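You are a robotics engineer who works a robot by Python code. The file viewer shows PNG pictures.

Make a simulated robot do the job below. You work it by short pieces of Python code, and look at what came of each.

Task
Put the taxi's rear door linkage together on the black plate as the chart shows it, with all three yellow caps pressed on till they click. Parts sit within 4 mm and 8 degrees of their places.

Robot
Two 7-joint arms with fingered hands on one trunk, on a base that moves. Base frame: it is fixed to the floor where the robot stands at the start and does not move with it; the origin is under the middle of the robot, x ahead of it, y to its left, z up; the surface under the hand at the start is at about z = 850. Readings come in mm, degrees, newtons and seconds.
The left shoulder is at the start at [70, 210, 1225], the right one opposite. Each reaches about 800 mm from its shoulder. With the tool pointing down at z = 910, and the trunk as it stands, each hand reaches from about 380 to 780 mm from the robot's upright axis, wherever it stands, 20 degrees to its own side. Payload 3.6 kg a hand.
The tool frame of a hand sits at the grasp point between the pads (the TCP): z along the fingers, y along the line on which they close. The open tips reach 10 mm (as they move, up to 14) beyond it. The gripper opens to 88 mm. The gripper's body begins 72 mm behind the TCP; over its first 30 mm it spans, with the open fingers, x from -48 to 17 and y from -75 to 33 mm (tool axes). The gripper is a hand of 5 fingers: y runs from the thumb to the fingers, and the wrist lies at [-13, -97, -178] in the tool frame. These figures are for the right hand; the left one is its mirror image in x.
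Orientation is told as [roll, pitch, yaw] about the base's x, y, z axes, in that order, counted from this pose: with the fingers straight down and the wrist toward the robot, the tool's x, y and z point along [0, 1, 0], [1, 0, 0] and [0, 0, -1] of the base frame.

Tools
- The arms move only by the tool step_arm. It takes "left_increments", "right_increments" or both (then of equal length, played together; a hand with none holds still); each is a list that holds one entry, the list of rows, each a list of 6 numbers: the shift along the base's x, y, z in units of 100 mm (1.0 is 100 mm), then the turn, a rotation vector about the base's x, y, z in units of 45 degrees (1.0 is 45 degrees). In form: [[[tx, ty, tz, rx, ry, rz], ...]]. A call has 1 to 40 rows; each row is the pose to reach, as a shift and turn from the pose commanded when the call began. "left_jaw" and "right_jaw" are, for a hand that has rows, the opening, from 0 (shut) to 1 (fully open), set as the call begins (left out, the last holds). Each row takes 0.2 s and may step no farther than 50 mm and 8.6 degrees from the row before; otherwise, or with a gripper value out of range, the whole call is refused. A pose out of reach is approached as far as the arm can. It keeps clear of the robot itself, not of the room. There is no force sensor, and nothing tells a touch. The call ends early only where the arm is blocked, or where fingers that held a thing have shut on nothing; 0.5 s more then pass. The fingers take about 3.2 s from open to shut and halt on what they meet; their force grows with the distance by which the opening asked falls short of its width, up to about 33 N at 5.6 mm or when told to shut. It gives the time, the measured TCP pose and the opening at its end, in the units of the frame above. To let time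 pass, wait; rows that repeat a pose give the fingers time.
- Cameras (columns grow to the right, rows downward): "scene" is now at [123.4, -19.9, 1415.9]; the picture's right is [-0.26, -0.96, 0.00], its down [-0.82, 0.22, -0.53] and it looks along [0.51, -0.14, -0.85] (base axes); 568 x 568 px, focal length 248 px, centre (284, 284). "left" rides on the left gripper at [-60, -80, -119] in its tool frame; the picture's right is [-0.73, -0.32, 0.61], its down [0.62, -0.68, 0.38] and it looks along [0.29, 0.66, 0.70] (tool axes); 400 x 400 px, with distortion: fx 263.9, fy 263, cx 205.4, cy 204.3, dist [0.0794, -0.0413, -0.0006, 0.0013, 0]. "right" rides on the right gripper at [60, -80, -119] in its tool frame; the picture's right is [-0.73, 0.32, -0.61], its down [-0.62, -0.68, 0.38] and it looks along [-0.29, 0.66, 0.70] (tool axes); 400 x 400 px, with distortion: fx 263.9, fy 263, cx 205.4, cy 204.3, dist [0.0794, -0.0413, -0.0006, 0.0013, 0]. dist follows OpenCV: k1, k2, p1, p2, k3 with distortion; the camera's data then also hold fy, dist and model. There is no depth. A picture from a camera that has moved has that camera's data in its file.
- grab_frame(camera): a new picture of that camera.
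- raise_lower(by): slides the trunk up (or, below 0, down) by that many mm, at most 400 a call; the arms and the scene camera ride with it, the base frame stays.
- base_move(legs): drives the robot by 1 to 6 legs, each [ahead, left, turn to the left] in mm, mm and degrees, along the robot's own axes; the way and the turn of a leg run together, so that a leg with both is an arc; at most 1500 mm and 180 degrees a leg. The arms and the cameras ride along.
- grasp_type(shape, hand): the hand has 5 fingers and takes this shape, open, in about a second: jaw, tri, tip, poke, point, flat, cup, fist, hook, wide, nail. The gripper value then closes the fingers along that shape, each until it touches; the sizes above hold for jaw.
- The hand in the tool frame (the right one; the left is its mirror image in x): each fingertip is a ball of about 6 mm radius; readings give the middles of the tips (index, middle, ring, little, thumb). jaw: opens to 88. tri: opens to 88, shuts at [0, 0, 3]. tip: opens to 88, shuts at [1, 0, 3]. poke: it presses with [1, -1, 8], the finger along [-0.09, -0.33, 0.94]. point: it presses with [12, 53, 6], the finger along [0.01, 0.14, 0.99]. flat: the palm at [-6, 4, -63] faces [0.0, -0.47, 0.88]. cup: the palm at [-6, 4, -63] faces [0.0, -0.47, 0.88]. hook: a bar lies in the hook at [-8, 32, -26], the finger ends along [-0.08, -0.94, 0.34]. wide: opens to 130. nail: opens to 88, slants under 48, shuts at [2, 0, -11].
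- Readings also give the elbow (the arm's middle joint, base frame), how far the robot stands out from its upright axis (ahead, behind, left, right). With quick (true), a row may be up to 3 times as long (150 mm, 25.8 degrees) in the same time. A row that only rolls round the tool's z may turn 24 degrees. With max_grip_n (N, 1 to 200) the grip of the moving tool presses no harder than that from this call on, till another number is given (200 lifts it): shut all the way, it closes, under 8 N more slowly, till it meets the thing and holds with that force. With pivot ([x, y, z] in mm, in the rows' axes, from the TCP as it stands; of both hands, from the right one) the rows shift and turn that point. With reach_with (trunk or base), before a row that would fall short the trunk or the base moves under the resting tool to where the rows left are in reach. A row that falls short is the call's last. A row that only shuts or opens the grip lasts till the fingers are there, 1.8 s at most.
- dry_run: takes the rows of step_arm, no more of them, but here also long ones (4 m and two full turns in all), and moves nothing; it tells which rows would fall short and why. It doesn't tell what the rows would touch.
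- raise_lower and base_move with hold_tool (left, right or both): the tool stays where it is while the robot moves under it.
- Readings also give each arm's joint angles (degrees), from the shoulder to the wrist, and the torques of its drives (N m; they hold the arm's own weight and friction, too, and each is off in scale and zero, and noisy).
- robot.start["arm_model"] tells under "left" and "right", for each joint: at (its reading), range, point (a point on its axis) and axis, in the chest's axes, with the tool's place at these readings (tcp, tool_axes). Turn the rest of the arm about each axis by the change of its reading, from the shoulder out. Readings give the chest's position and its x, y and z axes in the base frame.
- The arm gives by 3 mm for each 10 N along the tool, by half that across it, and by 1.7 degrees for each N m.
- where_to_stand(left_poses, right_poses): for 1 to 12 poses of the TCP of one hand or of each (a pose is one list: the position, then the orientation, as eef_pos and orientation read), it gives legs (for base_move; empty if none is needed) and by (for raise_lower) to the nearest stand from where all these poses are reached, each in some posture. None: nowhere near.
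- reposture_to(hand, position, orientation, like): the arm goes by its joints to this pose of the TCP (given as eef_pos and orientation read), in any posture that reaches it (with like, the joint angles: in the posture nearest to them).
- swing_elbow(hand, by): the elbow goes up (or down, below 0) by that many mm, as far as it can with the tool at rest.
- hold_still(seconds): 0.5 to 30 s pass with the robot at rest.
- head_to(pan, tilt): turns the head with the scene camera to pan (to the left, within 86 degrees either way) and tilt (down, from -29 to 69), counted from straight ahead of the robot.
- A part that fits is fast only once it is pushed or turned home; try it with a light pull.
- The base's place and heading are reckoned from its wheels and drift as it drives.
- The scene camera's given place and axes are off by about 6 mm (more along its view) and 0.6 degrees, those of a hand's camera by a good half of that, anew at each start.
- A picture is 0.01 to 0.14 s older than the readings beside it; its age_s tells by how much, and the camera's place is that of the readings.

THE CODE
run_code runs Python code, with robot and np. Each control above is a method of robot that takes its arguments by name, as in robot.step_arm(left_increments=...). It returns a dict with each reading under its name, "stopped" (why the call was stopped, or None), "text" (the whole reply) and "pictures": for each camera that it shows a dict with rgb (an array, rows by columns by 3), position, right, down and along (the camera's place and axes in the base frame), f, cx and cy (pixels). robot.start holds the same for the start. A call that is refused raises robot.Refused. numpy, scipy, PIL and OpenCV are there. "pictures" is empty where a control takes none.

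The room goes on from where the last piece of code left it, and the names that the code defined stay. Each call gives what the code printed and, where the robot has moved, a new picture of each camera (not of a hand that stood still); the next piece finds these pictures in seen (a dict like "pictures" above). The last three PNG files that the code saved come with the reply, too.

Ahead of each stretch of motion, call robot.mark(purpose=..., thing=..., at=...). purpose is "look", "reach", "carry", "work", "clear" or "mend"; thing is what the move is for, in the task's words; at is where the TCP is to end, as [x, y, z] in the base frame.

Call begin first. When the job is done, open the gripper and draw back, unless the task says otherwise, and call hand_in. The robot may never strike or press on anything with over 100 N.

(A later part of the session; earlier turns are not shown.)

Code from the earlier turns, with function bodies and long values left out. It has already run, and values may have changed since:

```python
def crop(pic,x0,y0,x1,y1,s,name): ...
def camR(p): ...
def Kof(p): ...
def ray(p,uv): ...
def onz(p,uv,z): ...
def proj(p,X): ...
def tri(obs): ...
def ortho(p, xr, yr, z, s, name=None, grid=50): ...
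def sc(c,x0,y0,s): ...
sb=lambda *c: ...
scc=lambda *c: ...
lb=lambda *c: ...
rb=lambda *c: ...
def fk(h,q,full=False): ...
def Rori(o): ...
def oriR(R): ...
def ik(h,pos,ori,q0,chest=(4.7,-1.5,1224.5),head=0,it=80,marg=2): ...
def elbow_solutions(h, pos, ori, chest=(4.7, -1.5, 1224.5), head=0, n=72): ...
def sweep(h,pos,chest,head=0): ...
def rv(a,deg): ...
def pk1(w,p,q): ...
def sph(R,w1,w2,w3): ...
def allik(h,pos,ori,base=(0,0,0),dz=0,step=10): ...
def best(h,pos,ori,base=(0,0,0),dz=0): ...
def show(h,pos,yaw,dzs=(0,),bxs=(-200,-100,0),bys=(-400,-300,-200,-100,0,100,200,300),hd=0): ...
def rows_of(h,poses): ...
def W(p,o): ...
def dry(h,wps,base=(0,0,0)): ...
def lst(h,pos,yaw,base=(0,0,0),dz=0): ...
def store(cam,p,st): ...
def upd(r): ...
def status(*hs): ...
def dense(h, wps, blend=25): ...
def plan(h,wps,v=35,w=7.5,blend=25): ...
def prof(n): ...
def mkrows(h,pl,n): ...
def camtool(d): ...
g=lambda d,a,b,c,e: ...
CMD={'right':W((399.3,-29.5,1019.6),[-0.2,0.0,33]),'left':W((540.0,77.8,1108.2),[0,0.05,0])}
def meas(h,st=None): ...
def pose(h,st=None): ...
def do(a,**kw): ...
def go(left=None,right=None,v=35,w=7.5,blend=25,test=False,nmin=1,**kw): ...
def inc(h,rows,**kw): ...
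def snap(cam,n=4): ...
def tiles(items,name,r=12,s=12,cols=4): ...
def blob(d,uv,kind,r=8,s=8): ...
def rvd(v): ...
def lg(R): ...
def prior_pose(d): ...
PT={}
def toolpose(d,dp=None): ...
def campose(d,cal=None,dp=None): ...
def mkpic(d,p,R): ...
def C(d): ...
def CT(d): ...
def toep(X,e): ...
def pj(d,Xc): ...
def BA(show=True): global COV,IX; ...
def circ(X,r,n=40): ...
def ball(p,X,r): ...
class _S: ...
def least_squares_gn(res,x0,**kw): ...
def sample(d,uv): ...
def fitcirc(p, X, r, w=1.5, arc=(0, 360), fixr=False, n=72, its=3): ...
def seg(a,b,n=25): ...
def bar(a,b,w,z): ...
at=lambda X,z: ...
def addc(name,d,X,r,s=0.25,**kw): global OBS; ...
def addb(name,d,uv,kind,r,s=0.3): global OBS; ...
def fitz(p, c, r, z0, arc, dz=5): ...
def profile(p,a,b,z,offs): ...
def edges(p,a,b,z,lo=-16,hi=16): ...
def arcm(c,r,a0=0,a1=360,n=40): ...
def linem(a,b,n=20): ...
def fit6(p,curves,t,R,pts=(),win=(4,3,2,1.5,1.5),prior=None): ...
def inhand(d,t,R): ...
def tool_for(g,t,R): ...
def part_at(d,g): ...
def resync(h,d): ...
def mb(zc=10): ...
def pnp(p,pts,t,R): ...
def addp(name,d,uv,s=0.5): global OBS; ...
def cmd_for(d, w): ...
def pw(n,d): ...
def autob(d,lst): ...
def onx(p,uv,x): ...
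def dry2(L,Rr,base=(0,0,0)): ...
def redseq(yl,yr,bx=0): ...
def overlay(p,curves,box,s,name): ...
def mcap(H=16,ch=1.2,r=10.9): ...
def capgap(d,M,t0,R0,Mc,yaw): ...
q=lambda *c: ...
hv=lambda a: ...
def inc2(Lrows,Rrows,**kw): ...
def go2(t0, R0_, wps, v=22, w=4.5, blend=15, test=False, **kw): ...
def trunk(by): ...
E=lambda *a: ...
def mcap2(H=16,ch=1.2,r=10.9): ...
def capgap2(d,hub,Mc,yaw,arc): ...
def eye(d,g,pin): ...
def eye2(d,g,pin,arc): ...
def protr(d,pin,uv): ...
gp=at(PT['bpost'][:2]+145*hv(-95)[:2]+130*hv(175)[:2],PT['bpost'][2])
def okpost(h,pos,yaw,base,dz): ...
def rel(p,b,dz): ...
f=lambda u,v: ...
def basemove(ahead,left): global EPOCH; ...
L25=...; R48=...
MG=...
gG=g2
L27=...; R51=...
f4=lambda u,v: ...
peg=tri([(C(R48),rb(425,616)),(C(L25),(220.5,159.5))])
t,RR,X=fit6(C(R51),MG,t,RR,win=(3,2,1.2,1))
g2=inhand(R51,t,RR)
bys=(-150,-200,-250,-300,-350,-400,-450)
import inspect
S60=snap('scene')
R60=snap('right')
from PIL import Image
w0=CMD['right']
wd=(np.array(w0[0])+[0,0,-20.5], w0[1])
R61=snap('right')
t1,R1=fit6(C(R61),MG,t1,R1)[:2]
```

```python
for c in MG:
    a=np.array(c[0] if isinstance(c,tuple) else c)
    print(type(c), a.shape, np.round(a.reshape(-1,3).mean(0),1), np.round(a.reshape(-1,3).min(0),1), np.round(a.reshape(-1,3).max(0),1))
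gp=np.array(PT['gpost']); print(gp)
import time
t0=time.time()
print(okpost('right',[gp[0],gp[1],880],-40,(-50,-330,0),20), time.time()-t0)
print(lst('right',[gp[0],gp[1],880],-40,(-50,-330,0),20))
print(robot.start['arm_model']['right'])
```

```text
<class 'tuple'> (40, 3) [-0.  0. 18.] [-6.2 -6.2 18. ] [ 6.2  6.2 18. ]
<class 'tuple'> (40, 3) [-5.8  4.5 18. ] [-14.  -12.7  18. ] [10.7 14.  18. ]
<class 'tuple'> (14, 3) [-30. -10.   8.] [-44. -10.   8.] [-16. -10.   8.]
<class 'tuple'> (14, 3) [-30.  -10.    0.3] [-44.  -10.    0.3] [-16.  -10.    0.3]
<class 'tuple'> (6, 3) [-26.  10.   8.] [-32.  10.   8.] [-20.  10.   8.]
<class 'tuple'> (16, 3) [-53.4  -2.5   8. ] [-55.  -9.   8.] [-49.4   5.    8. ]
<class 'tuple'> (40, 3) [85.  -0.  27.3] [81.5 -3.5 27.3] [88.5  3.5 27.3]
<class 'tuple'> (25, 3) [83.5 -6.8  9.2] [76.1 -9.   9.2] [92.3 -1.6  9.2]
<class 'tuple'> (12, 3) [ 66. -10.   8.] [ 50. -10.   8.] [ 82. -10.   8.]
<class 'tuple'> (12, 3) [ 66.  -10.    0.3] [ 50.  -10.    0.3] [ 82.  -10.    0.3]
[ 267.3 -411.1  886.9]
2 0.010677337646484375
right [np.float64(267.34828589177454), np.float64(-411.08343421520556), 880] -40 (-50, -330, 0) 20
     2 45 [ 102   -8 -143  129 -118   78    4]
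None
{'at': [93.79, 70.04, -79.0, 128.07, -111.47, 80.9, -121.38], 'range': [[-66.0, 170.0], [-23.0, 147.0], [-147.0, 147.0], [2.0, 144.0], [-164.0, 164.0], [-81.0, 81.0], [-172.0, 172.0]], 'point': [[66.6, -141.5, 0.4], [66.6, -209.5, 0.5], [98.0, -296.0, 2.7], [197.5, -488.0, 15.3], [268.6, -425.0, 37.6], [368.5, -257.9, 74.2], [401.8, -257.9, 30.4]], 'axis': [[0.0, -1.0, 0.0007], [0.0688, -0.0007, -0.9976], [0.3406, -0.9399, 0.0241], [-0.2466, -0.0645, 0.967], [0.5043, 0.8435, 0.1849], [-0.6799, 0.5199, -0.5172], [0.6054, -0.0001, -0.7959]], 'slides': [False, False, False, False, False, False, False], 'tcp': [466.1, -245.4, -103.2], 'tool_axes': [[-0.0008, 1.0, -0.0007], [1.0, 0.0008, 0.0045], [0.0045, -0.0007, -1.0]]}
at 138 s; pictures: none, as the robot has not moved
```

```python
def marg(h,pos,yaw,b,dz):
    r=okpost(h,pos,yaw,(b[0],b[1],0),dz)
    return -1 if r is None else r
for dz in (-70,0,80,160,240):
    print('dz',dz)
    for b in [(62,-55),(0,-55),(-50,-55),(0,100),(0,-150),(-80,-150),(0,-250),(-80,-250),(0,-330),(-80,-330),(-150,-330),(0,-420),(-80,-420),(-150,-420)]:
        print('  ',b,[marg('right',[267,-411,880],y,b,dz) for y in (-95,-70,-45,-20,0,20,45,65,85)],' L',[marg('left',[267,-411,890],y,b,dz) for y in (-120,-90,-60,-35,-10)])
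```

```text
dz -70
   (62, -55) ['-', '-', '-', '-', '-', '-', 2, 7, 11]  L ['-', '-', '-', '-', '-']
   (0, -55) ['-', '-', '-', '-', '-', '-', 7, 14, 19]  L ['-', '-', '-', '-', '-']
   (-50, -55) ['-', '-', '-', '-', '-', 5, 13, 20, 26]  L ['-', '-', '-', '-', '-']
   (0, 100) [7, 8, 9, 15, 21, 24, 30, 28, 16]  L ['-', '-', '-', '-', '-']
   (0, -150) ['-', '-', '-', '-', '-', '-', '-', '-', 5]  L [9, 11, 7, '-', '-']
   (-80, -150) ['-', '-', '-', '-', '-', '-', '-', 12, 19]  L [8, 13, 11, 4, '-']
   (0, -250) [4, '-', '-', '-', '-', '-', '-', '-', '-']  L [26, 25, 17, 6, '-']
   (-80, -250) [6, 5, 1, '-', '-', '-', '-', 5, 12]  L [27, 31, 26, 14, 5]
   (0, -330) [11, 8, 0, '-', '-', '-', '-', '-', '-']  L [22, 12, 6, 6, 4]
   (-80, -330) [7, 9, 8, 2, '-', '-', 0, 5, 8]  L [35, 25, 17, 16, 11]
   (-150, -330) [4, 5, 9, 7, 10, 10, 14, 12, 20]  L [31, 40, 30, 25, 19]
   (0, -420) [2, 0, '-', 1, 1, '-', '-', '-', 2]  L [11, 1, '-', '-', '-']
   (-80, -420) [1, 2, 5, 9, 10, 7, 7, 11, 17]  L [28, 16, 7, 3, 5]
   (-150, -420) [2, 4, 6, 14, 14, 18, 20, 25, 11]  L [31, 32, 21, 16, 15]
dz 0
   (62, -55) ['-', '-', '-', '-', '-', 3, 10, 14, 18]  L ['-', '-', '-', '-', '-']
   (0, -55) ['-', '-', '-', '-', 1, 7, 14, 20, 25]  L ['-', '-', '-', '-', '-']
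   (-50, -55) ['-', '-', '-', '-', 3, 12, 20, 27, 16]  L ['-', '-', '-', '-', '-']
   (0, 100) [1, 9, 10, 21, 28, 34, 38, 31, 17]  L ['-', '-', '-', '-', '-']
   (0, -150) ['-', '-', '-', '-', '-', '-', 2, 7, 12]  L [9, 12, 8, '-', '-']
   (-80, -150) [0, '-', '-', '-', '-', 1, 4, 19, 25]  L [7, 12, 11, 5, '-']
   (0, -250) [5, 0, '-', '-', '-', '-', '-', '-', 5]  L [27, 29, 18, 6, '-']
   (-80, -250) [1, 0, '-', '-', '-', 1, 7, 8, 19]  L [26, 31, 25, 14, 3]
   (0, -330) [7, 5, 3, 0, '-', '-', '-', '-', 4]  L [28, 18, 12, 8, '-']
   (-80, -330) [6, 6, 4, 1, 2, '-', 7, 12, 15]  L [36, 31, 23, 17, 9]
   (-150, -330) [5, 5, 4, 7, 11, 7, 20, 17, 22]  L [32, 40, 34, 26, 14]
   (0, -420) [2, '-', '-', '-', '-', 3, '-', 5, 10]  L [18, 8, 1, 0, 2]
   (-80, -420) [2, 1, 2, 5, 6, 10, 7, 17, 15]  L [33, 22, 13, 10, 8]
   (-150, -420) [0, 5, 7, 8, 11, 14, 17, 27, 14]  L [30, 37, 27, 22, 14]
dz 80
   (62, -55) ['-', '-', '-', 8, 11, 16, 21, 26, 29]  L ['-', '-', '-', '-', '-']
   (0, -55) ['-', '-', '-', '-', 7, 13, 26, 18, '-']  L ['-', '-', '-', '-', '-']
   (-50, -55) ['-', '-', '-', '-', '-', '-', '-', '-', 40]  L ['-', '-', '-', '-', '-']
   (0, 100) ['-', '-', '-', 13, 39, 46, 47, 34, '-']  L ['-', '-', '-', '-', '-']
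   (0, -150) ['-', '-', '-', '-', 3, 3, '-', 19, 24]  L [8, 13, 11, 4, '-']
   (-80, -150) [1, '-', '-', '-', '-', '-', 8, 30, 36]  L [3, 11, 11, 6, '-']
   (0, -250) [0, '-', '-', '-', 0, 0, '-', 2, 17]  L [27, 30, 20, 7, '-']
   (-80, -250) [3, 1, '-', '-', '-', '-', 12, 16, 30]  L [24, 30, 27, 15, 3]
   (0, -330) [3, 1, '-', '-', '-', '-', '-', 4, 17]  L [36, 28, 23, 7, 0]
   (-80, -330) [6, 4, 1, '-', 1, '-', 6, 15, 23]  L [37, 41, 32, 16, 9]
   (-150, -330) [2, 4, 4, 4, 4, '-', 15, 21, 31]  L [31, 40, 38, 27, 13]
   (0, -420) [1, '-', '-', '-', '-', '-', '-', 2, 13]  L [28, 19, 13, 7, '-']
   (-80, -420) [3, 2, 3, 3, 3, 1, '-', 14, 19]  L [34, 33, 24, 19, 6]
   (-150, -420) [0, 2, 6, 5, 10, 5, 8, 24, 22]  L [33, 45, 37, 28, 13]
dz 160
   (62, -55) [0, '-', '-', 17, 27, 14, 35, 40, 44]  L ['-', '-', '-', '-', '-']
   (0, -55) [1, 0, '-', 6, 19, 30, 41, 42, 47]  L ['-', '-', '-', '-', '-']
   (-50, -55) [5, 4, '-', '-', 10, 25, 46, 52, 41]  L ['-', '-', '-', '-', '-']
   (0, 100) [16, '-', '-', 7, 17, 19, 45, 33, 23]  L ['-', '-', '-', '-', '-']
   (0, -150) ['-', '-', '-', 3, 9, 17, 22, 34, 39]  L [3, 10, 10, 6, '-']
   (-80, -150) [2, 0, 0, '-', '-', 5, 10, 45, 48]  L ['-', 5, 7, 3, '-']
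   (0, -250) [1, '-', '-', '-', 6, 6, 8, 8, 32]  L [25, 30, 27, 18, 4]
   (-80, -250) [2, 0, '-', '-', '-', '-', 8, 26, 45]  L [19, 27, 28, 20, 11]
   (0, -330) [1, '-', '-', '-', 5, 2, 2, 4, 30]  L [37, 43, 30, 17, 1]
   (-80, -330) [3, 1, 0, 0, 1, '-', 2, 16, 34]  L [34, 41, 38, 22, 9]
   (-150, -330) [3, 2, 5, 6, '-', '-', 10, 27, 43]  L [27, 36, 39, 31, 17]
   (0, -420) ['-', '-', '-', '-', '-', 5, '-', '-', 21]  L [38, 34, 29, 22, 5]
   (-80, -420) [1, 1, 2, 1, 8, '-', '-', 12, 26]  L [38, 47, 39, 26, 12]
   (-150, -420) [0, 2, 6, 6, 9, '-', 3, 20, 34]  L [35, 45, 48, 35, 18]
dz 240
   (62, -55) [6, '-', 2, 20, 35, 42, 54, 59, 50]  L ['-', '-', '-', '-', '-']
   (0, -55) [8, 2, '-', 11, 26, 48, 59, 57, 45]  L ['-', '-', '-', '-', '-']
   (-50, -55) [11, 7, '-', 4, 20, 44, 65, 55, 42]  L ['-', '-', '-', '-', '-']
   (0, 100) [17, '-', 0, 33, 62, 55, 37, 23, '-']  L ['-', '-', '-', '-', '-']
   (0, -150) [5, 1, '-', 8, 15, 25, 37, 53, 57]  L ['-', 2, 4, '-', '-']
   (-80, -150) [7, 6, 1, 0, 4, 17, 34, 63, 48]  L ['-', '-', '-', '-', '-']
   (0, -250) [4, 0, '-', 7, 12, 13, 19, 17, 51]  L [18, 25, 25, 22, 14]
   (-80, -250) [6, 3, 3, 3, 2, 4, 13, 43, 54]  L [5, 19, 22, 19, 12]
   (0, -330) [3, '-', '-', 3, 13, 9, 10, 10, 41]  L [33, 39, 40, 32, 15]
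   (-80, -330) [3, 3, 3, 12, 7, '-', 6, 30, 47]  L [26, 34, 36, 34, 23]
   (-150, -330) [6, 5, 12, 14, 2, '-', 15, 38, 50]  L ['-', 26, 31, 30, 25]
   (0, -420) [0, '-', '-', '-', 13, 10, '-', 3, 27]  L [44, 52, 47, 35, 18]
   (-80, -420) [0, 3, 2, 8, 14, 2, '-', 17, 40]  L [40, 48, 51, 40, 26]
   (-150, -420) ['-', 2, 8, 16, 14, '-', 2, 27, 38]  L [29, 41, 46, 45, 31]
at 138 s; pictures: none, as the robot has not moved
```

```python
b=(62,-55)
for dz in (100,130,160,190,220):
    print('dz',dz,'pick',marg('right',[576,34,868],47,b,dz),'path',[marg('right',np.array([576,34,930])*(1-s)+s*np.array([267,-411,925]),47-62*s,b,dz) for s in np.linspace(0,1,8)],
      'post hi',[marg('right',[267,-411,915],y,b,dz) for y in (-35,-25,-15,-5,10,25,40,60,80)],'lo',[marg('right',[267,-411,876],y,b,dz) for y in (-35,-25,-15,-5,10,25,40,60,80)])
lst('right',[576,34,868],47,(62,-55,0),170)
for y in (-25,-10,10,30,60): lst('right',[267,-411,877],y,(62,-55,0),170)
for b in [(0,-330),(-50,-330),(-80,-330),(-50,-280),(-50,-380)]:
    print(b,'R link',marg('right',[485,-553,860],80,b,170),marg('right',[340,-333,880],85,b,170),'L link',marg('left',[485,-553,860],-100,b,170),marg('left',[340,-333,880],-95,b,170),'cap',[marg('left',[267,-411,890],y,b,170) for y in (-90,-70,-50,-35)])
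```

```text
dz 100 pick 28 path [32, 15, 4, '-', '-', '-', '-', 4] post hi ['-', '-', 6, 7, 11, 14, 18, 22, 26] lo [4, 11, '-', '-', 4, 21, 7, 29, 16]
dz 130 pick 27 path [30, 11, 0, '-', '-', '-', 7, 3] post hi [3, 10, '-', '-', 16, 19, 16, 27, 31] lo [5, 12, 12, 12, '-', '-', '-', '-', '-']
dz 160 pick 24 path [28, 8, '-', '-', '-', 0, 9, '-'] post hi [5, 12, 4, 0, '-', '-', '-', 4, '-'] lo [6, 13, 20, 27, 27, 11, 36, 10, 29]
dz 190 pick 20 path [27, 6, '-', '-', '-', 2, 11, 19] post hi [6, 13, 19, 25, 21, 3, 34, 0, 21] lo [7, 15, 21, 28, 37, 29, 43, 47, 50]
dz 220 pick 11 path [25, 4, '-', '-', '-', 4, 13, 20] post hi [7, 14, 20, 27, 35, 25, 41, 45, 39] lo [8, 16, 22, 30, 41, 37, 50, 54, 54]
right [576, 34, 868] 47 (62, -55, 0) 170
     12 60 [  66   -6 -135   51   44  -12   66]
     12 60 [  66   -6 -135   51 -136   12 -114]
     20 75 [  61   -2 -121   51   48  -17   48]
     20 75 [  61   -2 -121   51 -132   17 -132]
     23 90 [  56    0 -108   51   47  -22   34]
     23 90 [  56    0 -108   51 -133   22 -146]
     24 105 [ 50   2 -94  51  44 -27  23]
     15 105 [  50    2  -94   51 -136   27 -157]
     24 120 [ 43   1 -80  51  39 -31  13]
     4 120 [  43    1  -80   51 -141   31 -167]
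     22 135 [ 37   0 -67  51  34 -35   3]
     19 150 [ 32  -4 -53  51  28 -38  -6]
     15 165 [ 27  -8 -40  51  22 -41 -16]
     5 165 [  27   -8  -40   51 -158   41  164]
     9 180 [ 24 -13 -27  51  15 -43 -25]
     4 195 [ 22 -19 -14  51   8 -45 -34]
right [267, -411, 877] -25 (62, -55, 0) 170
     1 0 [  53   66 -146  117  -27  -71  150]
     1 0 [  53   66 -146  117  153   71  -30]
     16 15 [  24   74 -110  117  -30  -65  138]
     13 15 [  24   74 -110  117  150   65  -42]
     23 30 [-21  73 -58 117 -31 -58 125]
     14 30 [-21  73 -58 117 149  58 -55]
     11 30 [159 107 122 117 -31 -58 125]
     11 30 [159 107 122 117 149  58 -55]
     21 45 [-44  64 -28 117 -30 -51 111]
     14 45 [-44  64 -28 117 150  51 -69]
     13 60 [-52  52 -13 117 -27 -45  96]
     11 60 [-52  52 -13 117 153  45 -84]
     11 75 [-55  39  -3 117 -21 -40  78]
     5 75 [ -55   39   -3  117  159   40 -102]
     11 90 [-55  27   5 117 -12 -36  58]
     13 105 [-52  15  13 117  -1 -34  35]
     17 120 [-49   3  21 117  11 -35  12]
     14 135 [-43  -9  29 117  20 -39  -9]
     1 135 [ -43   -9   29  117 -160   39  171]
     3 150 [-36 -19  39 117  27 -44 -28]
     3 150 [ -36  -19   39  117 -153   44  152]
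right [267, -411, 877] -10 (62, -55, 0) 170
     4 0 [  51   72 -143  115  -39  -60  141]
     4 0 [  51   72 -143  115  141   60  -39]
     28 15 [  8  78 -93 115 -40 -52 129]
     23 15 [  8  78 -93 115 140  52 -51]
     28 30 [-37  72 -40 115 -39 -44 116]
     22 30 [-37  72 -40 115 141  44 -64]
     7 30 [143 108 140 115 -39 -44 116]
     7 30 [143 108 140 115 141  44 -64]
     13 45 [-52  62 -17 115 -34 -36 100]
     13 45 [-52  62 -17 115 146  36 -80]
     9 60 [-57  49  -5 115 -24 -30  79]
     7 60 [ -57   49   -5  115  156   30 -101]
     9 75 [-57  37   3 115  -8 -26  52]
     10 90 [-55  25  11 115  11 -27  23]
     14 105 [-52  13  18 115  26 -31  -3]
     18 120 [-47   1  26 115  35 -37 -23]
     14 120 [ -47    1   26  115 -145   37  157]
     13 135 [-41  -9  35 115  39 -45 -38]
     13 135 [ -41   -9   35  115 -141   45  142]
     4 150 [-33 -19  46 115  40 -54 -51]
     4 150 [ -33  -19   46  115 -140   54  129]
right [267, -411, 877] 10 (62, -55, 0) 170
     32 15 [  5  81 -88 112 -55 -37 126]
     32 15 [  5  81 -88 112 126  37 -54]
     21 30 [-44  74 -31 112 -50 -27 112]
     21 30 [-44  74 -31 112 130  27 -68]
     9 45 [-56  63 -11 112 -36 -18  88]
     9 45 [-56  63 -11 112 144  18 -92]
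     7 60 [-58  51   0 112  -1 -14  43]
     8 75 [-57  39   8 112  35 -18  -2]
     11 90 [-54  27  15 112  50 -27 -27]
     11 90 [ -54   27   15  112 -130   27  153]
     15 105 [-50  15  22 112  54 -37 -42]
     15 105 [ -50   15   22  112 -126   37  138]
     21 120 [-45   4  30 112  55 -47 -53]
     21 120 [ -45    4   30  112 -125   47  127]
     17 135 [-38  -6  39 112  52 -57 -62]
     17 135 [ -38   -6   39  112 -128   57  118]
     8 150 [-29 -14  50 112  49 -67 -71]
     8 150 [ -29  -14   50  112 -131   67  109]
     1 165 [-19 -21  62 112  44 -76 -80]
     1 165 [ -19  -21   62  112 -136   76  100]
right [267, -411, 877] 30 (62, -55, 0) 170
     36 15 [  26   82 -109  108  -76  -26  134]
     36 15 [  26   82 -109  108  104   26  -46]
     25 30 [-41  78 -33 108 -76 -14 125]
     25 30 [-41  78 -33 108 104  14 -55]
     0 30 [139 102 147 108 -76 -14 125]
     0 30 [139 102 147 108 104  14 -55]
     11 45 [-55  67 -10 108 -29  -3  70]
     11 45 [ -55   67  -10  108  151    3 -110]
     8 60 [-57  55   1 108  75 -11 -43]
     8 60 [ -57   55    1  108 -105   11  137]
     10 75 [-56  43   9 108  76 -23 -53]
     10 75 [ -56   43    9  108 -104   23  127]
     13 90 [-52  31  16 108  74 -35 -60]
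     13 90 [ -52   31   16  108 -106   35  120]
     18 105 [-48  20  24 108  70 -47 -66]
     18 105 [ -48   20   24  108 -110   47  114]
     22 120 [-42  10  31 108  65 -58 -72]
     22 120 [ -42   10   31  108 -115   58  108]
     11 135 [-35   0  40 108  59 -69 -78]
     11 135 [ -35    0   40  108 -121   69  102]
     1 150 [-27  -8  50 108  53 -79 -86]
     1 150 [ -27   -8   50  108 -127   79   94]
right [267, -411, 877] 60 (62, -55, 0) 170
     0 15 [  64   78 -146  101 -128  -19  168]
     0 15 [  64   78 -146  101   52   19  -12]
     42 30 [ -1  82 -71 101   6  13  26]
     24 45 [ -42   74  -22  101  135  -17 -110]
     24 45 [-42  74 -22 101 -45  17  70]
     17 60 [-49  63  -5 101 110 -27 -94]
     17 60 [-49  63  -5 101 -70  27  86]
     17 75 [-49  52   5 101  97 -39 -89]
     17 75 [-49  52   5 101 -83  39  91]
     19 90 [-46  40  13 101  87 -51 -88]
     19 90 [-46  40  13 101 -93  51  92]
     18 105 [-42  30  20 101  79 -63 -90]
     18 105 [ -42   30   20  101 -101   62   90]
     7 120 [-37  19  28 101  71 -74 -93]
     7 120 [ -37   19   28  101 -109   74   87]
(0, -330) R link 43 28 L link - 48 cap [42, 37, 25, 19]
(-50, -330) R link 28 32 L link - 45 cap [42, 42, 30, 22]
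(-80, -330) R link - 36 L link - 44 cap [40, 41, 34, 23]
(-50, -280) R link - 37 L link - 40 cap [33, 34, 29, 22]
(-50, -380) R link 35 30 L link - 47 cap [44, 42, 33, 23]
at 138 s; pictures: none, as the robot has not moved
```

```python
p=C(R61)
def rayplane(p,uv,P0,n):
    a=np.array(onz(p,uv,800.)); b=np.array(onz(p,uv,700.))
    s=((np.array(P0)-a)@n)/((b-a)@n); return a+s*(b-a)
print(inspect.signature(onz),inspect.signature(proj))
try:
    for nm,uv in [('pegtop',(161,181.5)),('pegL',(153,172.5)),('pegR',(153,198.5))]:
        X=rayplane(p,uv,t1,R1[:,1]); print(nm,np.round(R1.T@(X-t1),1))
    tp,tR=toolpose(R61)
    for nm,uv in [('tip',(180,286)),('tip out',(186,299)),('dist out',(205,304)),('mid out',(220,310)),('base out',(245,326)),('base2',(265,321))]:
        X=rayplane(p,uv,tp,tR[:,0]); print(nm,np.round(tR.T@(X-tp),1))
except Exception as e: print('err',e)
Image.fromarray(R61['rgb'][140:400,100:360]).resize((1040,1040),Image.LANCZOS).save('r.png')
hubc=np.array([t1[0],t1[1],0])
def turnabout(w,c,a):
    Rz=rvd([0,0,a]); return (c+Rz@(np.array(w[0])-c),Rz@w[1])
ws=[turnabout(CMD['right'],hubc,a) for a in (40,80,120,160)]
print(go(right=ws,test=True,blend=0))
for y in (-10,5,20,35,100,115,130,145): print(y,marg('right',[576,34,866],y,(62,-55),-70),marg('right',[576,34,866],y,(62,-55),60))
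```

```text
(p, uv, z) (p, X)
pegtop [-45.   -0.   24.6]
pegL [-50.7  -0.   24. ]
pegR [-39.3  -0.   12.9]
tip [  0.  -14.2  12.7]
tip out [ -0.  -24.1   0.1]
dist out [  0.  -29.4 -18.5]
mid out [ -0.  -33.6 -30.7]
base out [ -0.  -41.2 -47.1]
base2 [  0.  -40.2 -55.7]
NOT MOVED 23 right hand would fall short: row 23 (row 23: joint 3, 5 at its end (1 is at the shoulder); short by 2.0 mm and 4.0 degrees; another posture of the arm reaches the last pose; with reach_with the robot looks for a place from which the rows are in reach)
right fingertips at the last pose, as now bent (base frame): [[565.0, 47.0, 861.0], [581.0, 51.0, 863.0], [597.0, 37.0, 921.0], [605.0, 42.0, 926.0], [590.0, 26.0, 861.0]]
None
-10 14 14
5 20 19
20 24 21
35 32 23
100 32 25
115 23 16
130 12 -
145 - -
at 138 s; pictures: scene, r.png
```

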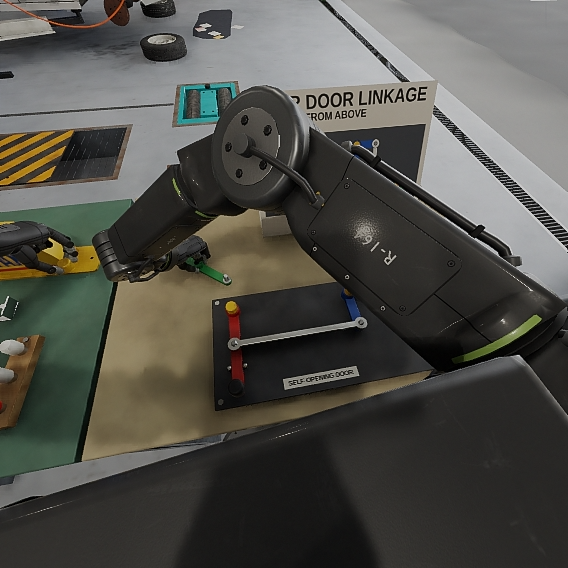

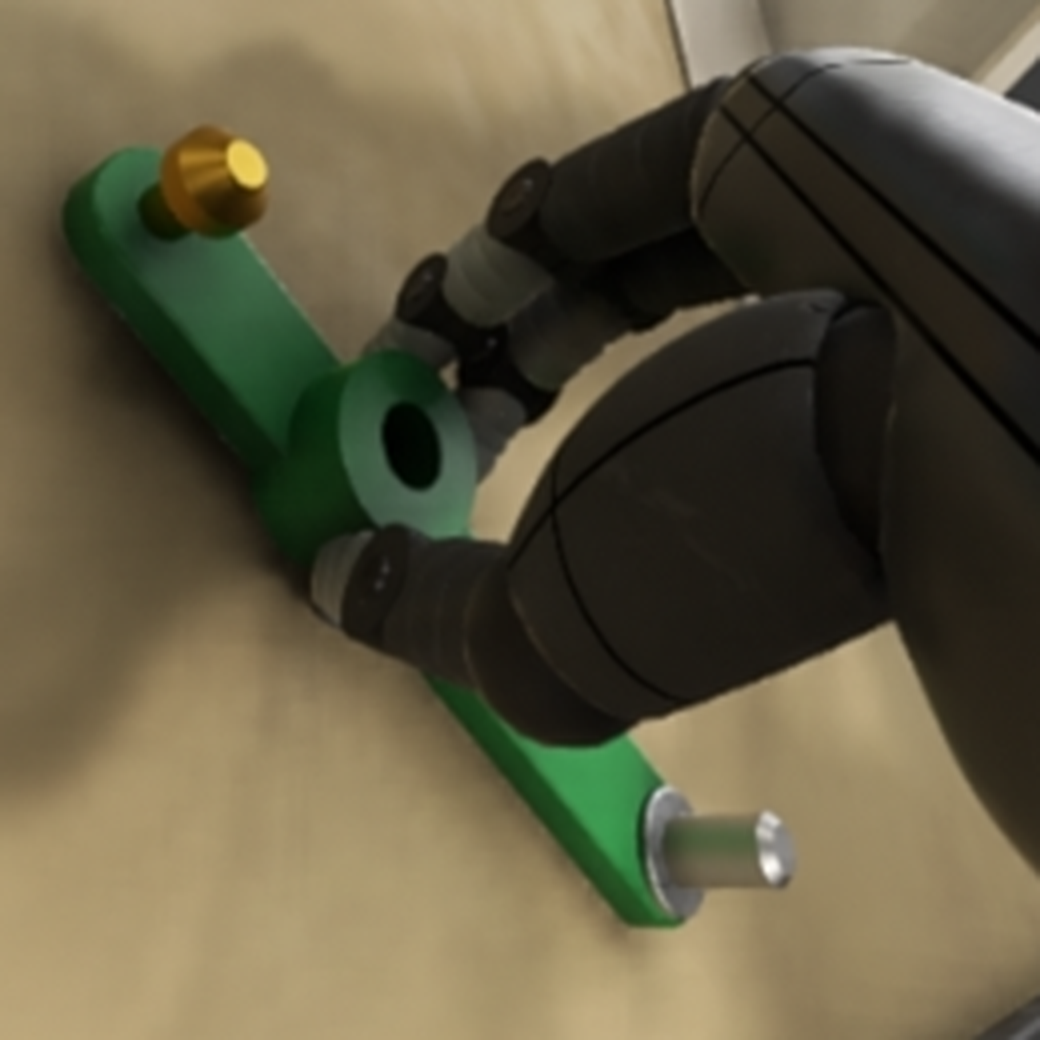

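```python
for a in (100,120,130,140):
    w=turnabout(CMD['right'],hubc,a)
    print(a,'wrist',np.round(w[0]+w[1]@[-13,-97,-178]),'cam',np.round(w[0]+w[1]@[60,-80,-119]))
s0=robot.start['pictures']['scene']
Image.fromarray(s0['rgb']).resize((1136,1136),Image.LANCZOS).save('s0.png')
print(onz(C(S60),(263,236),851), onz(C(R60),(246,105),851), onz(C(R60),(258,168),851))
```

```text
100 wrist [ 523.  -69. 1031.] cam [475. -20. 964.]
120 wrist [ 562.  -81. 1031.] cam [500. -52. 964.]
130 wrist [ 582.  -81. 1031.] cam [516. -64. 964.]
140 wrist [ 602.  -79. 1031.] cam [534. -73. 964.]
[ 633.4 -137.5  851. ] [ 826.6 -160.8  851. ] [ 711.  -146.6  851. ]
at 138 s; pictures: s0.png
```

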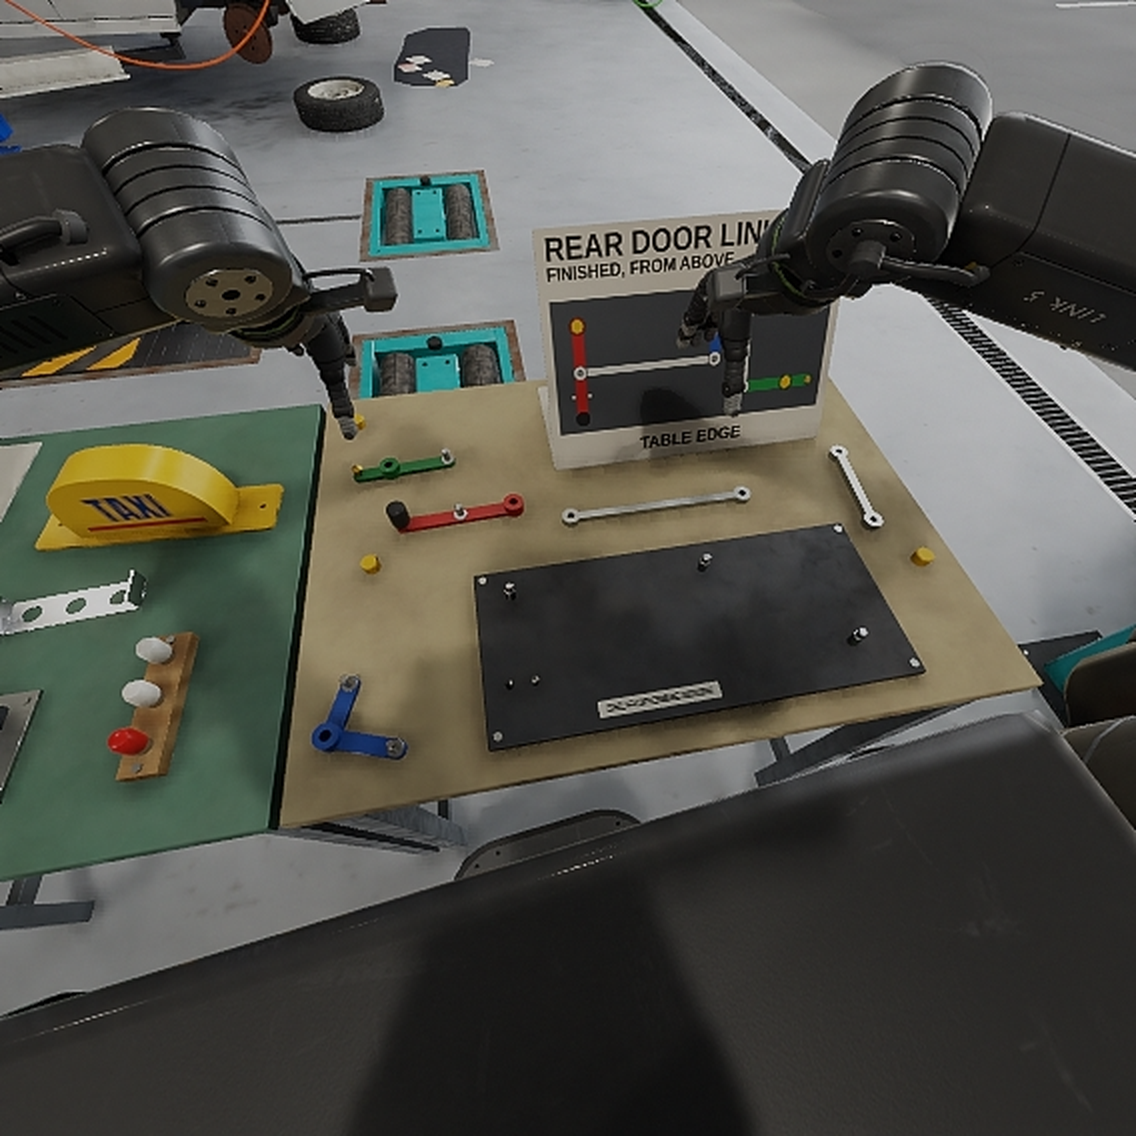

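```python
ws=[turnabout(CMD['right'],hubc,a) for a in np.linspace(0,130,10)[1:]]
robot.mark(purpose="mend",thing="green lever",at=[float(x) for x in ws[-1][0]])
r=go(right=ws,blend=0,w=8.0)
R62=snap('right'); R62['contact']=True
g3=inhand(R61,t1,R1)
t2,R2=part_at(R62,g3)
overlay(C(R62),[t2+np.array(c[0])@R2.T for c in MG],(60,100,360,400),3,'r.png')
```

```text
rows 18
right cmd [582.3  33.9 863.6] [-7.9 -5.9 95.6] meas-cmd [1.  0.8 4.3] [-0.5 -0.  -0.3]
!!! stopped in row 18 (right hand): the held thing left the tool; the commanded pose is now the measured one time_s: 142.2
left_eef_pos: [558.6, 251.9, 962.2]
left_orientation: [0.0, -2.8, -34.4]
left_gripper_width: 17.4
left_shape: tri
left_fingertips: [[-7.4, 13.8, 3.2], [7.5, 13.2, 3.1], [22.1, -3.0, -55.1], [30.7, -4.6, -59.5], [-1.9, -14.4, 2.6]]
left_joint angles: [112.0, 78.5, -117.6, 112.2, 93.4, -43.0, -2.9]
left_joint torques: [5.54, -2.81, 9.35, 0.11, -0.11, 0.42, 0.03]
left_elbow: [216.7, 450.1, 1171.9]
right_eef_pos: [583.3, 34.7, 867.9]
right_orientation: [-7.9, -5.4, 95.3]
right_gripper_width: 0.0
right_shape: tri
right_fingertips: [[8.8, 6.5, 2.6], [-7.3, -0.5, 2.5], [-20.8, -6.3, -47.1], [-29.3, -7.1, -53.0], [2.2, 0.0, 1.4]]
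right_joint angles: [110.2, -2.3, -147.3, 79.9, -149.4, -23.4, -113.7]
right_joint torques: [12.28, 2.56, 2.34, -1.87, 0.1, 0.16, -0.13]
right_elbow: [428.8, -237.8, 1233.8]
right joints allow a turn about the tool's z of: [170.0, -20.0]
trunk travel left (down, up): [-689.0, 251.0]
robot x, y, heading: [61.8, -55.4, -0.0]
stands out: [569.0, 267.0, 576.0, 269.0]
chest position: [65.7, -53.3, 1152.4]
chest axes: [[1.0, 0.0007, -0.0026], [-0.0007, 1.0, -0.002], [0.0026, 0.002, 1.0]]
head pan, tilt: [-15.2, 57.9]
stopped in row 18 (right hand): the held thing left the tool; the commanded pose is now the measured one
right [583.3, 34.7, 867.9] [-7.9, -5.4, 95.3] w 0.0 q [110.2, -2.3, -147.3, 79.9, -149.4, -23.4, -113.7] 
   tq [12.28, 2.56, 2.34, -1.87, 0.1, 0.16, -0.13] tips [[8.8, 6.5, 2.6], [-7.3, -0.5, 2.5], [-20.8, -6.3, -47.1], [-29.3, -7.1, -53.0], [2.2, 0.0, 1.4]]
t 142.2 chest [65.7, -53.3, 1152.4] base [61.8, -55.4, -0.0]
pic 100 right 142.2
at 142 s; pictures: scene, right, r.png
```

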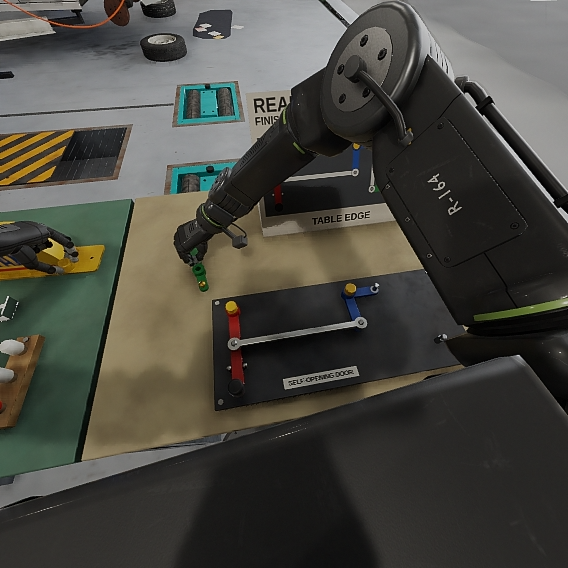

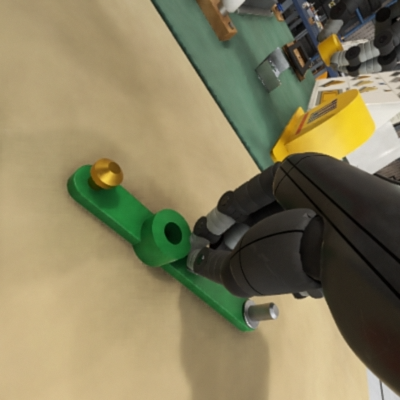

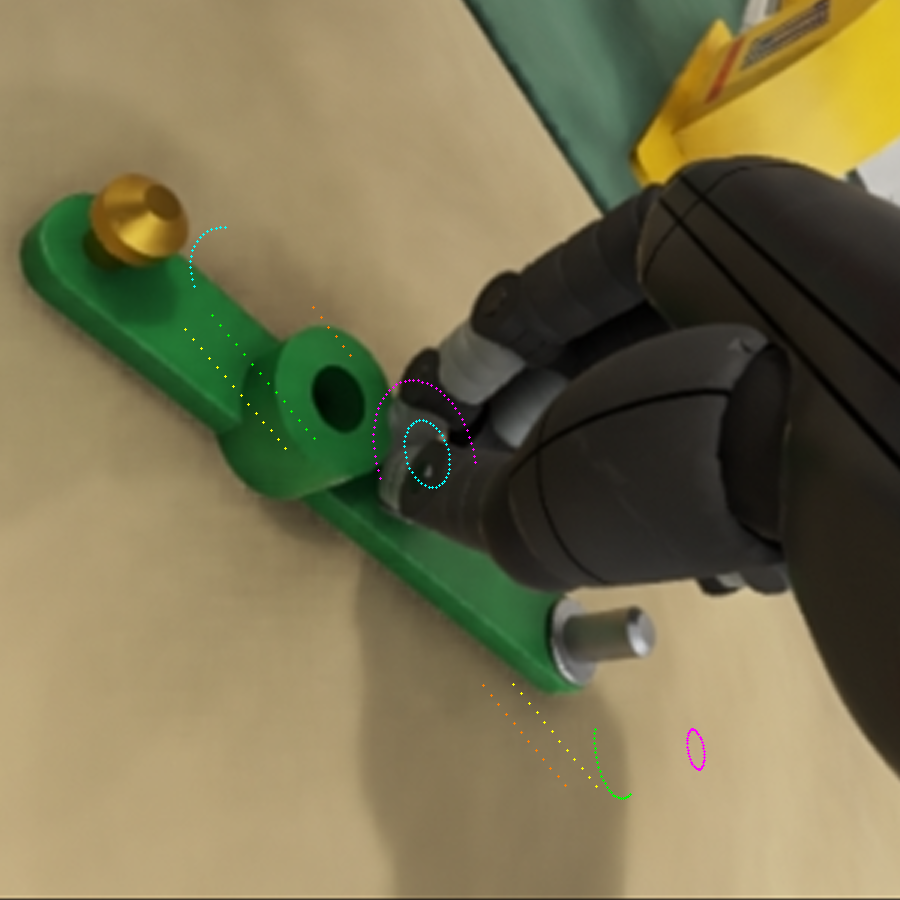

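```python
resync('right',R62); print(CMD['right'][0])
p=C(R62)
hb=np.array(onz(p,(60+338/3,100+400/3),868.5)); pn=np.array(onz(p,(60+641/3,100+632/3),877.8))
print(hb,pn,np.linalg.norm((pn-hb)[:2]))
hd=np.degrees(np.arctan2(*(pn-hb)[[1,0]]))
t2,R2=fit6(p,MG,np.array([hb[0],hb[1],850.5]),rvd([0,0,hd]))[:2]
overlay(p,[t2+np.array(c[0])@R2.T for c in MG],(60,100,360,400),3,'r.png')
hd=np.degrees(np.arctan2(R2[1,0],R2[0,0])); print(hd)
ws=[(np.array(CMD['right'][0])+[0,0,22],CMD['right'][1]),W([t2[0],t2[1],892],[0,-1.5,hd])]
go(right=ws,test=True,blend=10)
```

```text
resync [582.6  34.4 867.7] [-7.9 -5.4 95.3]
[582.6  34.4 867.7]
[558.1  31.2 868.5] [640.7  40.7 877.8] 83.09061402542552
fit t [558.7  32.5 849.5] rpy [-0.3 -0.5  6.9] res 0.19
6.873182238527008
NOT MOVED 14 every row is in reach
right fingertips at the last pose, as now bent (base frame): [[564.0, 41.0, 889.0], [560.0, 25.0, 890.0], [554.0, 10.0, 939.0], [554.0, 1.0, 945.0], [558.0, 34.0, 891.0]]
at 142 s; pictures: scene, r.png
```

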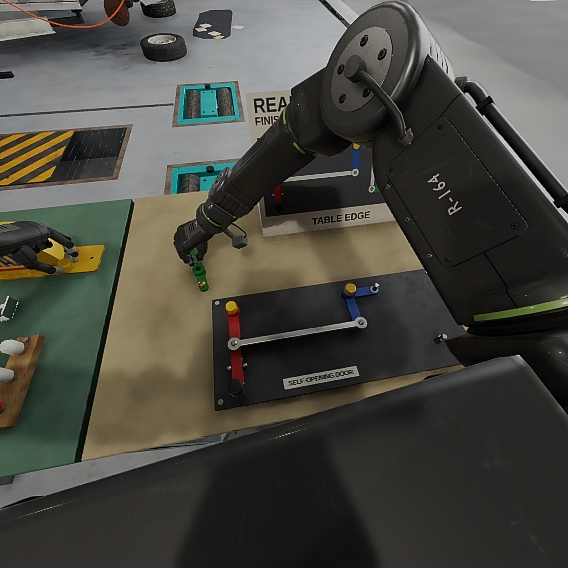

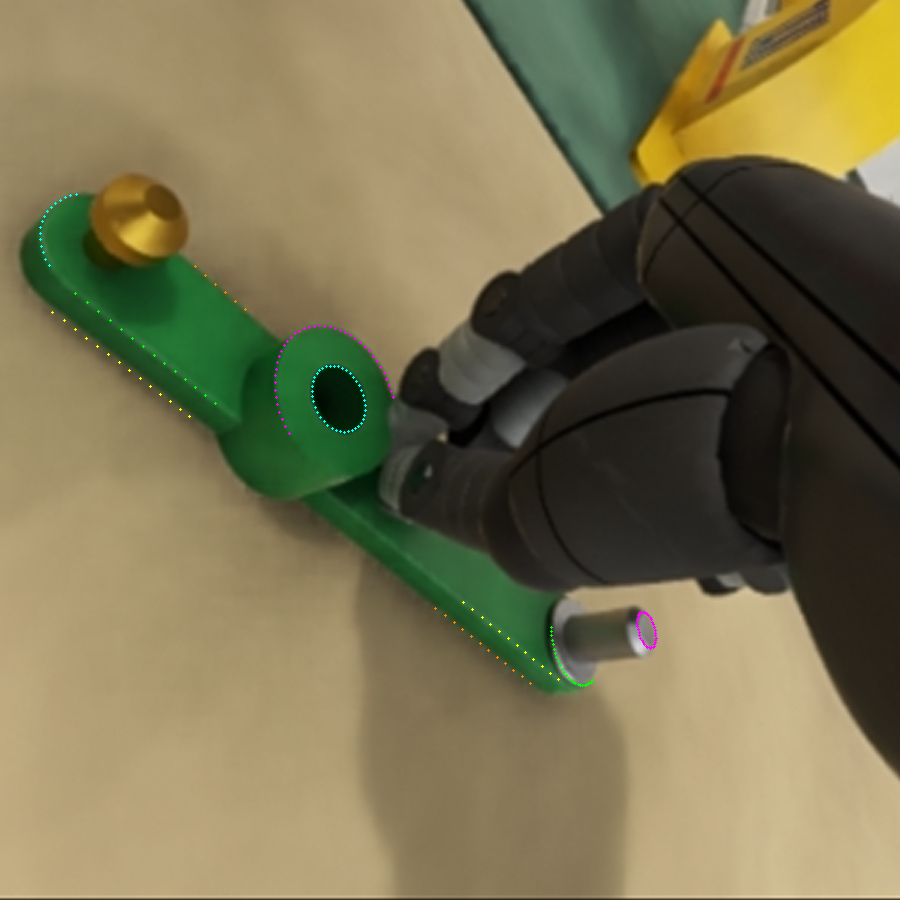

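```python
robot.mark(purpose="reach",thing="green lever",at=[float(t2[0]),float(t2[1]),867.5])
ws=[(np.array(CMD['right'][0])+[1,0,22],CMD['right'][1]),W([t2[0],t2[1],887],[0,-1.5,hd])]
r=go(right=ws,blend=10,right_jaw=0.43)
R63=snap('right'); p=C(R63)
overlay(p,[t2+np.array(c[0])@R2.T for c in MG],(60,100,360,400),3,'r.png')
print([ (c[1:] ) for c in MG])
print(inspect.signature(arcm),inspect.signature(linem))
```

```text
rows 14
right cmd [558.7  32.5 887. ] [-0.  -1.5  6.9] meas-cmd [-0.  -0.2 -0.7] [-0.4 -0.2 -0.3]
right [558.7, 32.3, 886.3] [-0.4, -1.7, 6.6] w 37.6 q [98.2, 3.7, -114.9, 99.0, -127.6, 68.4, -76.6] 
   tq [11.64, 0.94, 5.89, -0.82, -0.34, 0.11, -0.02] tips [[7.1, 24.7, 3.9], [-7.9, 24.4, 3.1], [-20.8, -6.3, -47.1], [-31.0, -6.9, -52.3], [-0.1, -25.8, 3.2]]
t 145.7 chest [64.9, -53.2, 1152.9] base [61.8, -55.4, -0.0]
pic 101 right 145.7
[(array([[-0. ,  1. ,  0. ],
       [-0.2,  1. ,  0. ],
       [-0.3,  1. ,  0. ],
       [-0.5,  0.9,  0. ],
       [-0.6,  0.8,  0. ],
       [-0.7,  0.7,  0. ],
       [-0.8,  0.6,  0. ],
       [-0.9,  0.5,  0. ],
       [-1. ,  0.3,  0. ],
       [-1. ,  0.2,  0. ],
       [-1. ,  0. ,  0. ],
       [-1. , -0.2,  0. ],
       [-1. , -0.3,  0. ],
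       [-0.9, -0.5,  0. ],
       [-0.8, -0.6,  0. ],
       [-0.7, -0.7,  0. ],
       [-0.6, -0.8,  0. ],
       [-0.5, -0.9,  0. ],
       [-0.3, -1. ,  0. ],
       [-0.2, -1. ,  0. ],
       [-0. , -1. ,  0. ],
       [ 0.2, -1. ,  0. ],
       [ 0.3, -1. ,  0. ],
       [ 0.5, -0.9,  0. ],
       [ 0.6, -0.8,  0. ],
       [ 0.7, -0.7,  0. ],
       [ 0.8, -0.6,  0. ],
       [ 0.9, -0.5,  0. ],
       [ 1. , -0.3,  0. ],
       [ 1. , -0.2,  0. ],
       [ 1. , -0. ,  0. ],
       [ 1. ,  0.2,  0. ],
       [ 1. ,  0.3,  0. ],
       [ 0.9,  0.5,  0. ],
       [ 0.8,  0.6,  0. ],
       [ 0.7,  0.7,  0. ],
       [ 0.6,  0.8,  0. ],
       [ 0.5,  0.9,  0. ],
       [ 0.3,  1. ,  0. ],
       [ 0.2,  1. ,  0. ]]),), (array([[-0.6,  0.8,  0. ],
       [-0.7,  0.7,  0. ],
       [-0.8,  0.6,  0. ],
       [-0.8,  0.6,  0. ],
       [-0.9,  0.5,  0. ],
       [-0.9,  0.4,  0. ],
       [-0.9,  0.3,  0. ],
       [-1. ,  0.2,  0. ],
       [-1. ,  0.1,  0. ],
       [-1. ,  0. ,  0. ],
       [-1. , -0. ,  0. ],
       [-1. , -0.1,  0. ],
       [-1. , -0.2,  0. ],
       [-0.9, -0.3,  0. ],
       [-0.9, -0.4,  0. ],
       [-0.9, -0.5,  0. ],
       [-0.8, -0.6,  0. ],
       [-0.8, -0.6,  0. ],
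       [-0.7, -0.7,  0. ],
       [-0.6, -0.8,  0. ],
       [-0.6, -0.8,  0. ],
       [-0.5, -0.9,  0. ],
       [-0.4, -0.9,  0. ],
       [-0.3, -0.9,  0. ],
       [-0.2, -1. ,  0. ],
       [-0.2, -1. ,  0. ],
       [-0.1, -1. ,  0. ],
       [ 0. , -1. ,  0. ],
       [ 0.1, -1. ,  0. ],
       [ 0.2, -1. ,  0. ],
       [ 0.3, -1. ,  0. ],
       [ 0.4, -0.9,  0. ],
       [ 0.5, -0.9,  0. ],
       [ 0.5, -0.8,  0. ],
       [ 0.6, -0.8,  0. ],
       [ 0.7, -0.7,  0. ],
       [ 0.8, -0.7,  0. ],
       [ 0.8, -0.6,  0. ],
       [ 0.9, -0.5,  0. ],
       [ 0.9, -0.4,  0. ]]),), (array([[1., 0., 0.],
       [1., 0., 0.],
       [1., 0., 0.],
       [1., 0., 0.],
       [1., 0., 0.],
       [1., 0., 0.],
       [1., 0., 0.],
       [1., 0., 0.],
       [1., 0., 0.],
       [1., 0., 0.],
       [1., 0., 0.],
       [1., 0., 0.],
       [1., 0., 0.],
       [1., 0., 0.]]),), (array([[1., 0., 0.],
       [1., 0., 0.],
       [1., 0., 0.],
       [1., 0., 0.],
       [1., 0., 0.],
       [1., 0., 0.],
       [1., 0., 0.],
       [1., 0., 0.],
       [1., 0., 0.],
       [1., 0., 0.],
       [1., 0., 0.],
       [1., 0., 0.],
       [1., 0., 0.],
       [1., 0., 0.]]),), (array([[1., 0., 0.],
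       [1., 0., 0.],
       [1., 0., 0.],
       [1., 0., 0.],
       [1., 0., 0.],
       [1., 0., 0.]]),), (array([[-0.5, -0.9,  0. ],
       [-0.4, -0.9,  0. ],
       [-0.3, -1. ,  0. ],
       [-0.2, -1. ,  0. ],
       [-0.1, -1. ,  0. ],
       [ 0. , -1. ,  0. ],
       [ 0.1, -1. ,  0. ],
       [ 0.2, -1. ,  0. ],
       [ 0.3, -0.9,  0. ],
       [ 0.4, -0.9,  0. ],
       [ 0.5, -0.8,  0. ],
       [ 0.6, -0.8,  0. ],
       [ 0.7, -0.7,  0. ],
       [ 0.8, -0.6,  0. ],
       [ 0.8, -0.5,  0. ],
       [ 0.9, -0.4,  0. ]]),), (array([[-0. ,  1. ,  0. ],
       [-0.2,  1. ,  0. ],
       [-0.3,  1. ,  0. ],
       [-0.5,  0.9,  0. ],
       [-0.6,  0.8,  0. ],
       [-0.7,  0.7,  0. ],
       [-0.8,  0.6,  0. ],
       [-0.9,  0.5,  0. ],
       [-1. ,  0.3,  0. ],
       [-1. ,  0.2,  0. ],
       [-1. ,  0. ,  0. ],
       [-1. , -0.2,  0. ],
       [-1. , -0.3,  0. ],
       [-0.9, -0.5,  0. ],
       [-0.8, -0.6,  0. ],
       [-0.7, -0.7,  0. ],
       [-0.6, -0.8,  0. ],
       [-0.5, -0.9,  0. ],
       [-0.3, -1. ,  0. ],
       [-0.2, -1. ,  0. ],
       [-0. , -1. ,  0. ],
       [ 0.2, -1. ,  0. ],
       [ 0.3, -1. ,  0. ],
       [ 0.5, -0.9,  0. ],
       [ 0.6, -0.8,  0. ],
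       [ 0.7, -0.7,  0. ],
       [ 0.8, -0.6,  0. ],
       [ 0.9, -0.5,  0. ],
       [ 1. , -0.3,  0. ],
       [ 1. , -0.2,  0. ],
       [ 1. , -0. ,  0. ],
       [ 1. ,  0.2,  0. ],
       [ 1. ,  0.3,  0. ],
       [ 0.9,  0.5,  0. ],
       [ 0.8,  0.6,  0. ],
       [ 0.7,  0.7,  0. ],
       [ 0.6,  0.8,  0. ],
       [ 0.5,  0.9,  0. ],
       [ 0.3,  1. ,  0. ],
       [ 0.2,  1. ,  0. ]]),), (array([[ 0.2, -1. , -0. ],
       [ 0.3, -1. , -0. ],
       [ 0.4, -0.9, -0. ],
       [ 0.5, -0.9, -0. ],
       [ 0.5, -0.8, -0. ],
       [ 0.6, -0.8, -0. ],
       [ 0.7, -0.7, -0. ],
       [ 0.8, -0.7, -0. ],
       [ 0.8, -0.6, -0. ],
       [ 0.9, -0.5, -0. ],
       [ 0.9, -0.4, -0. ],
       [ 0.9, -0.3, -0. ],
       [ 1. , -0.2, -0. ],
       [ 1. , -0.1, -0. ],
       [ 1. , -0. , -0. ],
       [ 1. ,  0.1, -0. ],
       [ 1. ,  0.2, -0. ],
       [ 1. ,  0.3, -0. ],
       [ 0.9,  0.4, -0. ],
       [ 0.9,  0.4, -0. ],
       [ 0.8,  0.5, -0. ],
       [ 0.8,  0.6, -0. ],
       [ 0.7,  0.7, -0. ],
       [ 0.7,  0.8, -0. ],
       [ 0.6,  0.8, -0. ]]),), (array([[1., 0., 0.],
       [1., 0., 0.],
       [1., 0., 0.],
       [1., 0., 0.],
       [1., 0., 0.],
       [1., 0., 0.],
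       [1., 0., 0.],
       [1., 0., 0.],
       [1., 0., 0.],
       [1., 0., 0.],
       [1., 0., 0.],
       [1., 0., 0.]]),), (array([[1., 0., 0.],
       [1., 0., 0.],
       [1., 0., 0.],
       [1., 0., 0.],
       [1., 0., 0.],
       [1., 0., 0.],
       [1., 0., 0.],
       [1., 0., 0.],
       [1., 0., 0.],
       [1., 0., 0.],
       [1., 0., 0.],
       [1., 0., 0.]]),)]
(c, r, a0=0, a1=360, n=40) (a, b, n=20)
at 146 s; pictures: scene, right, r.png
```

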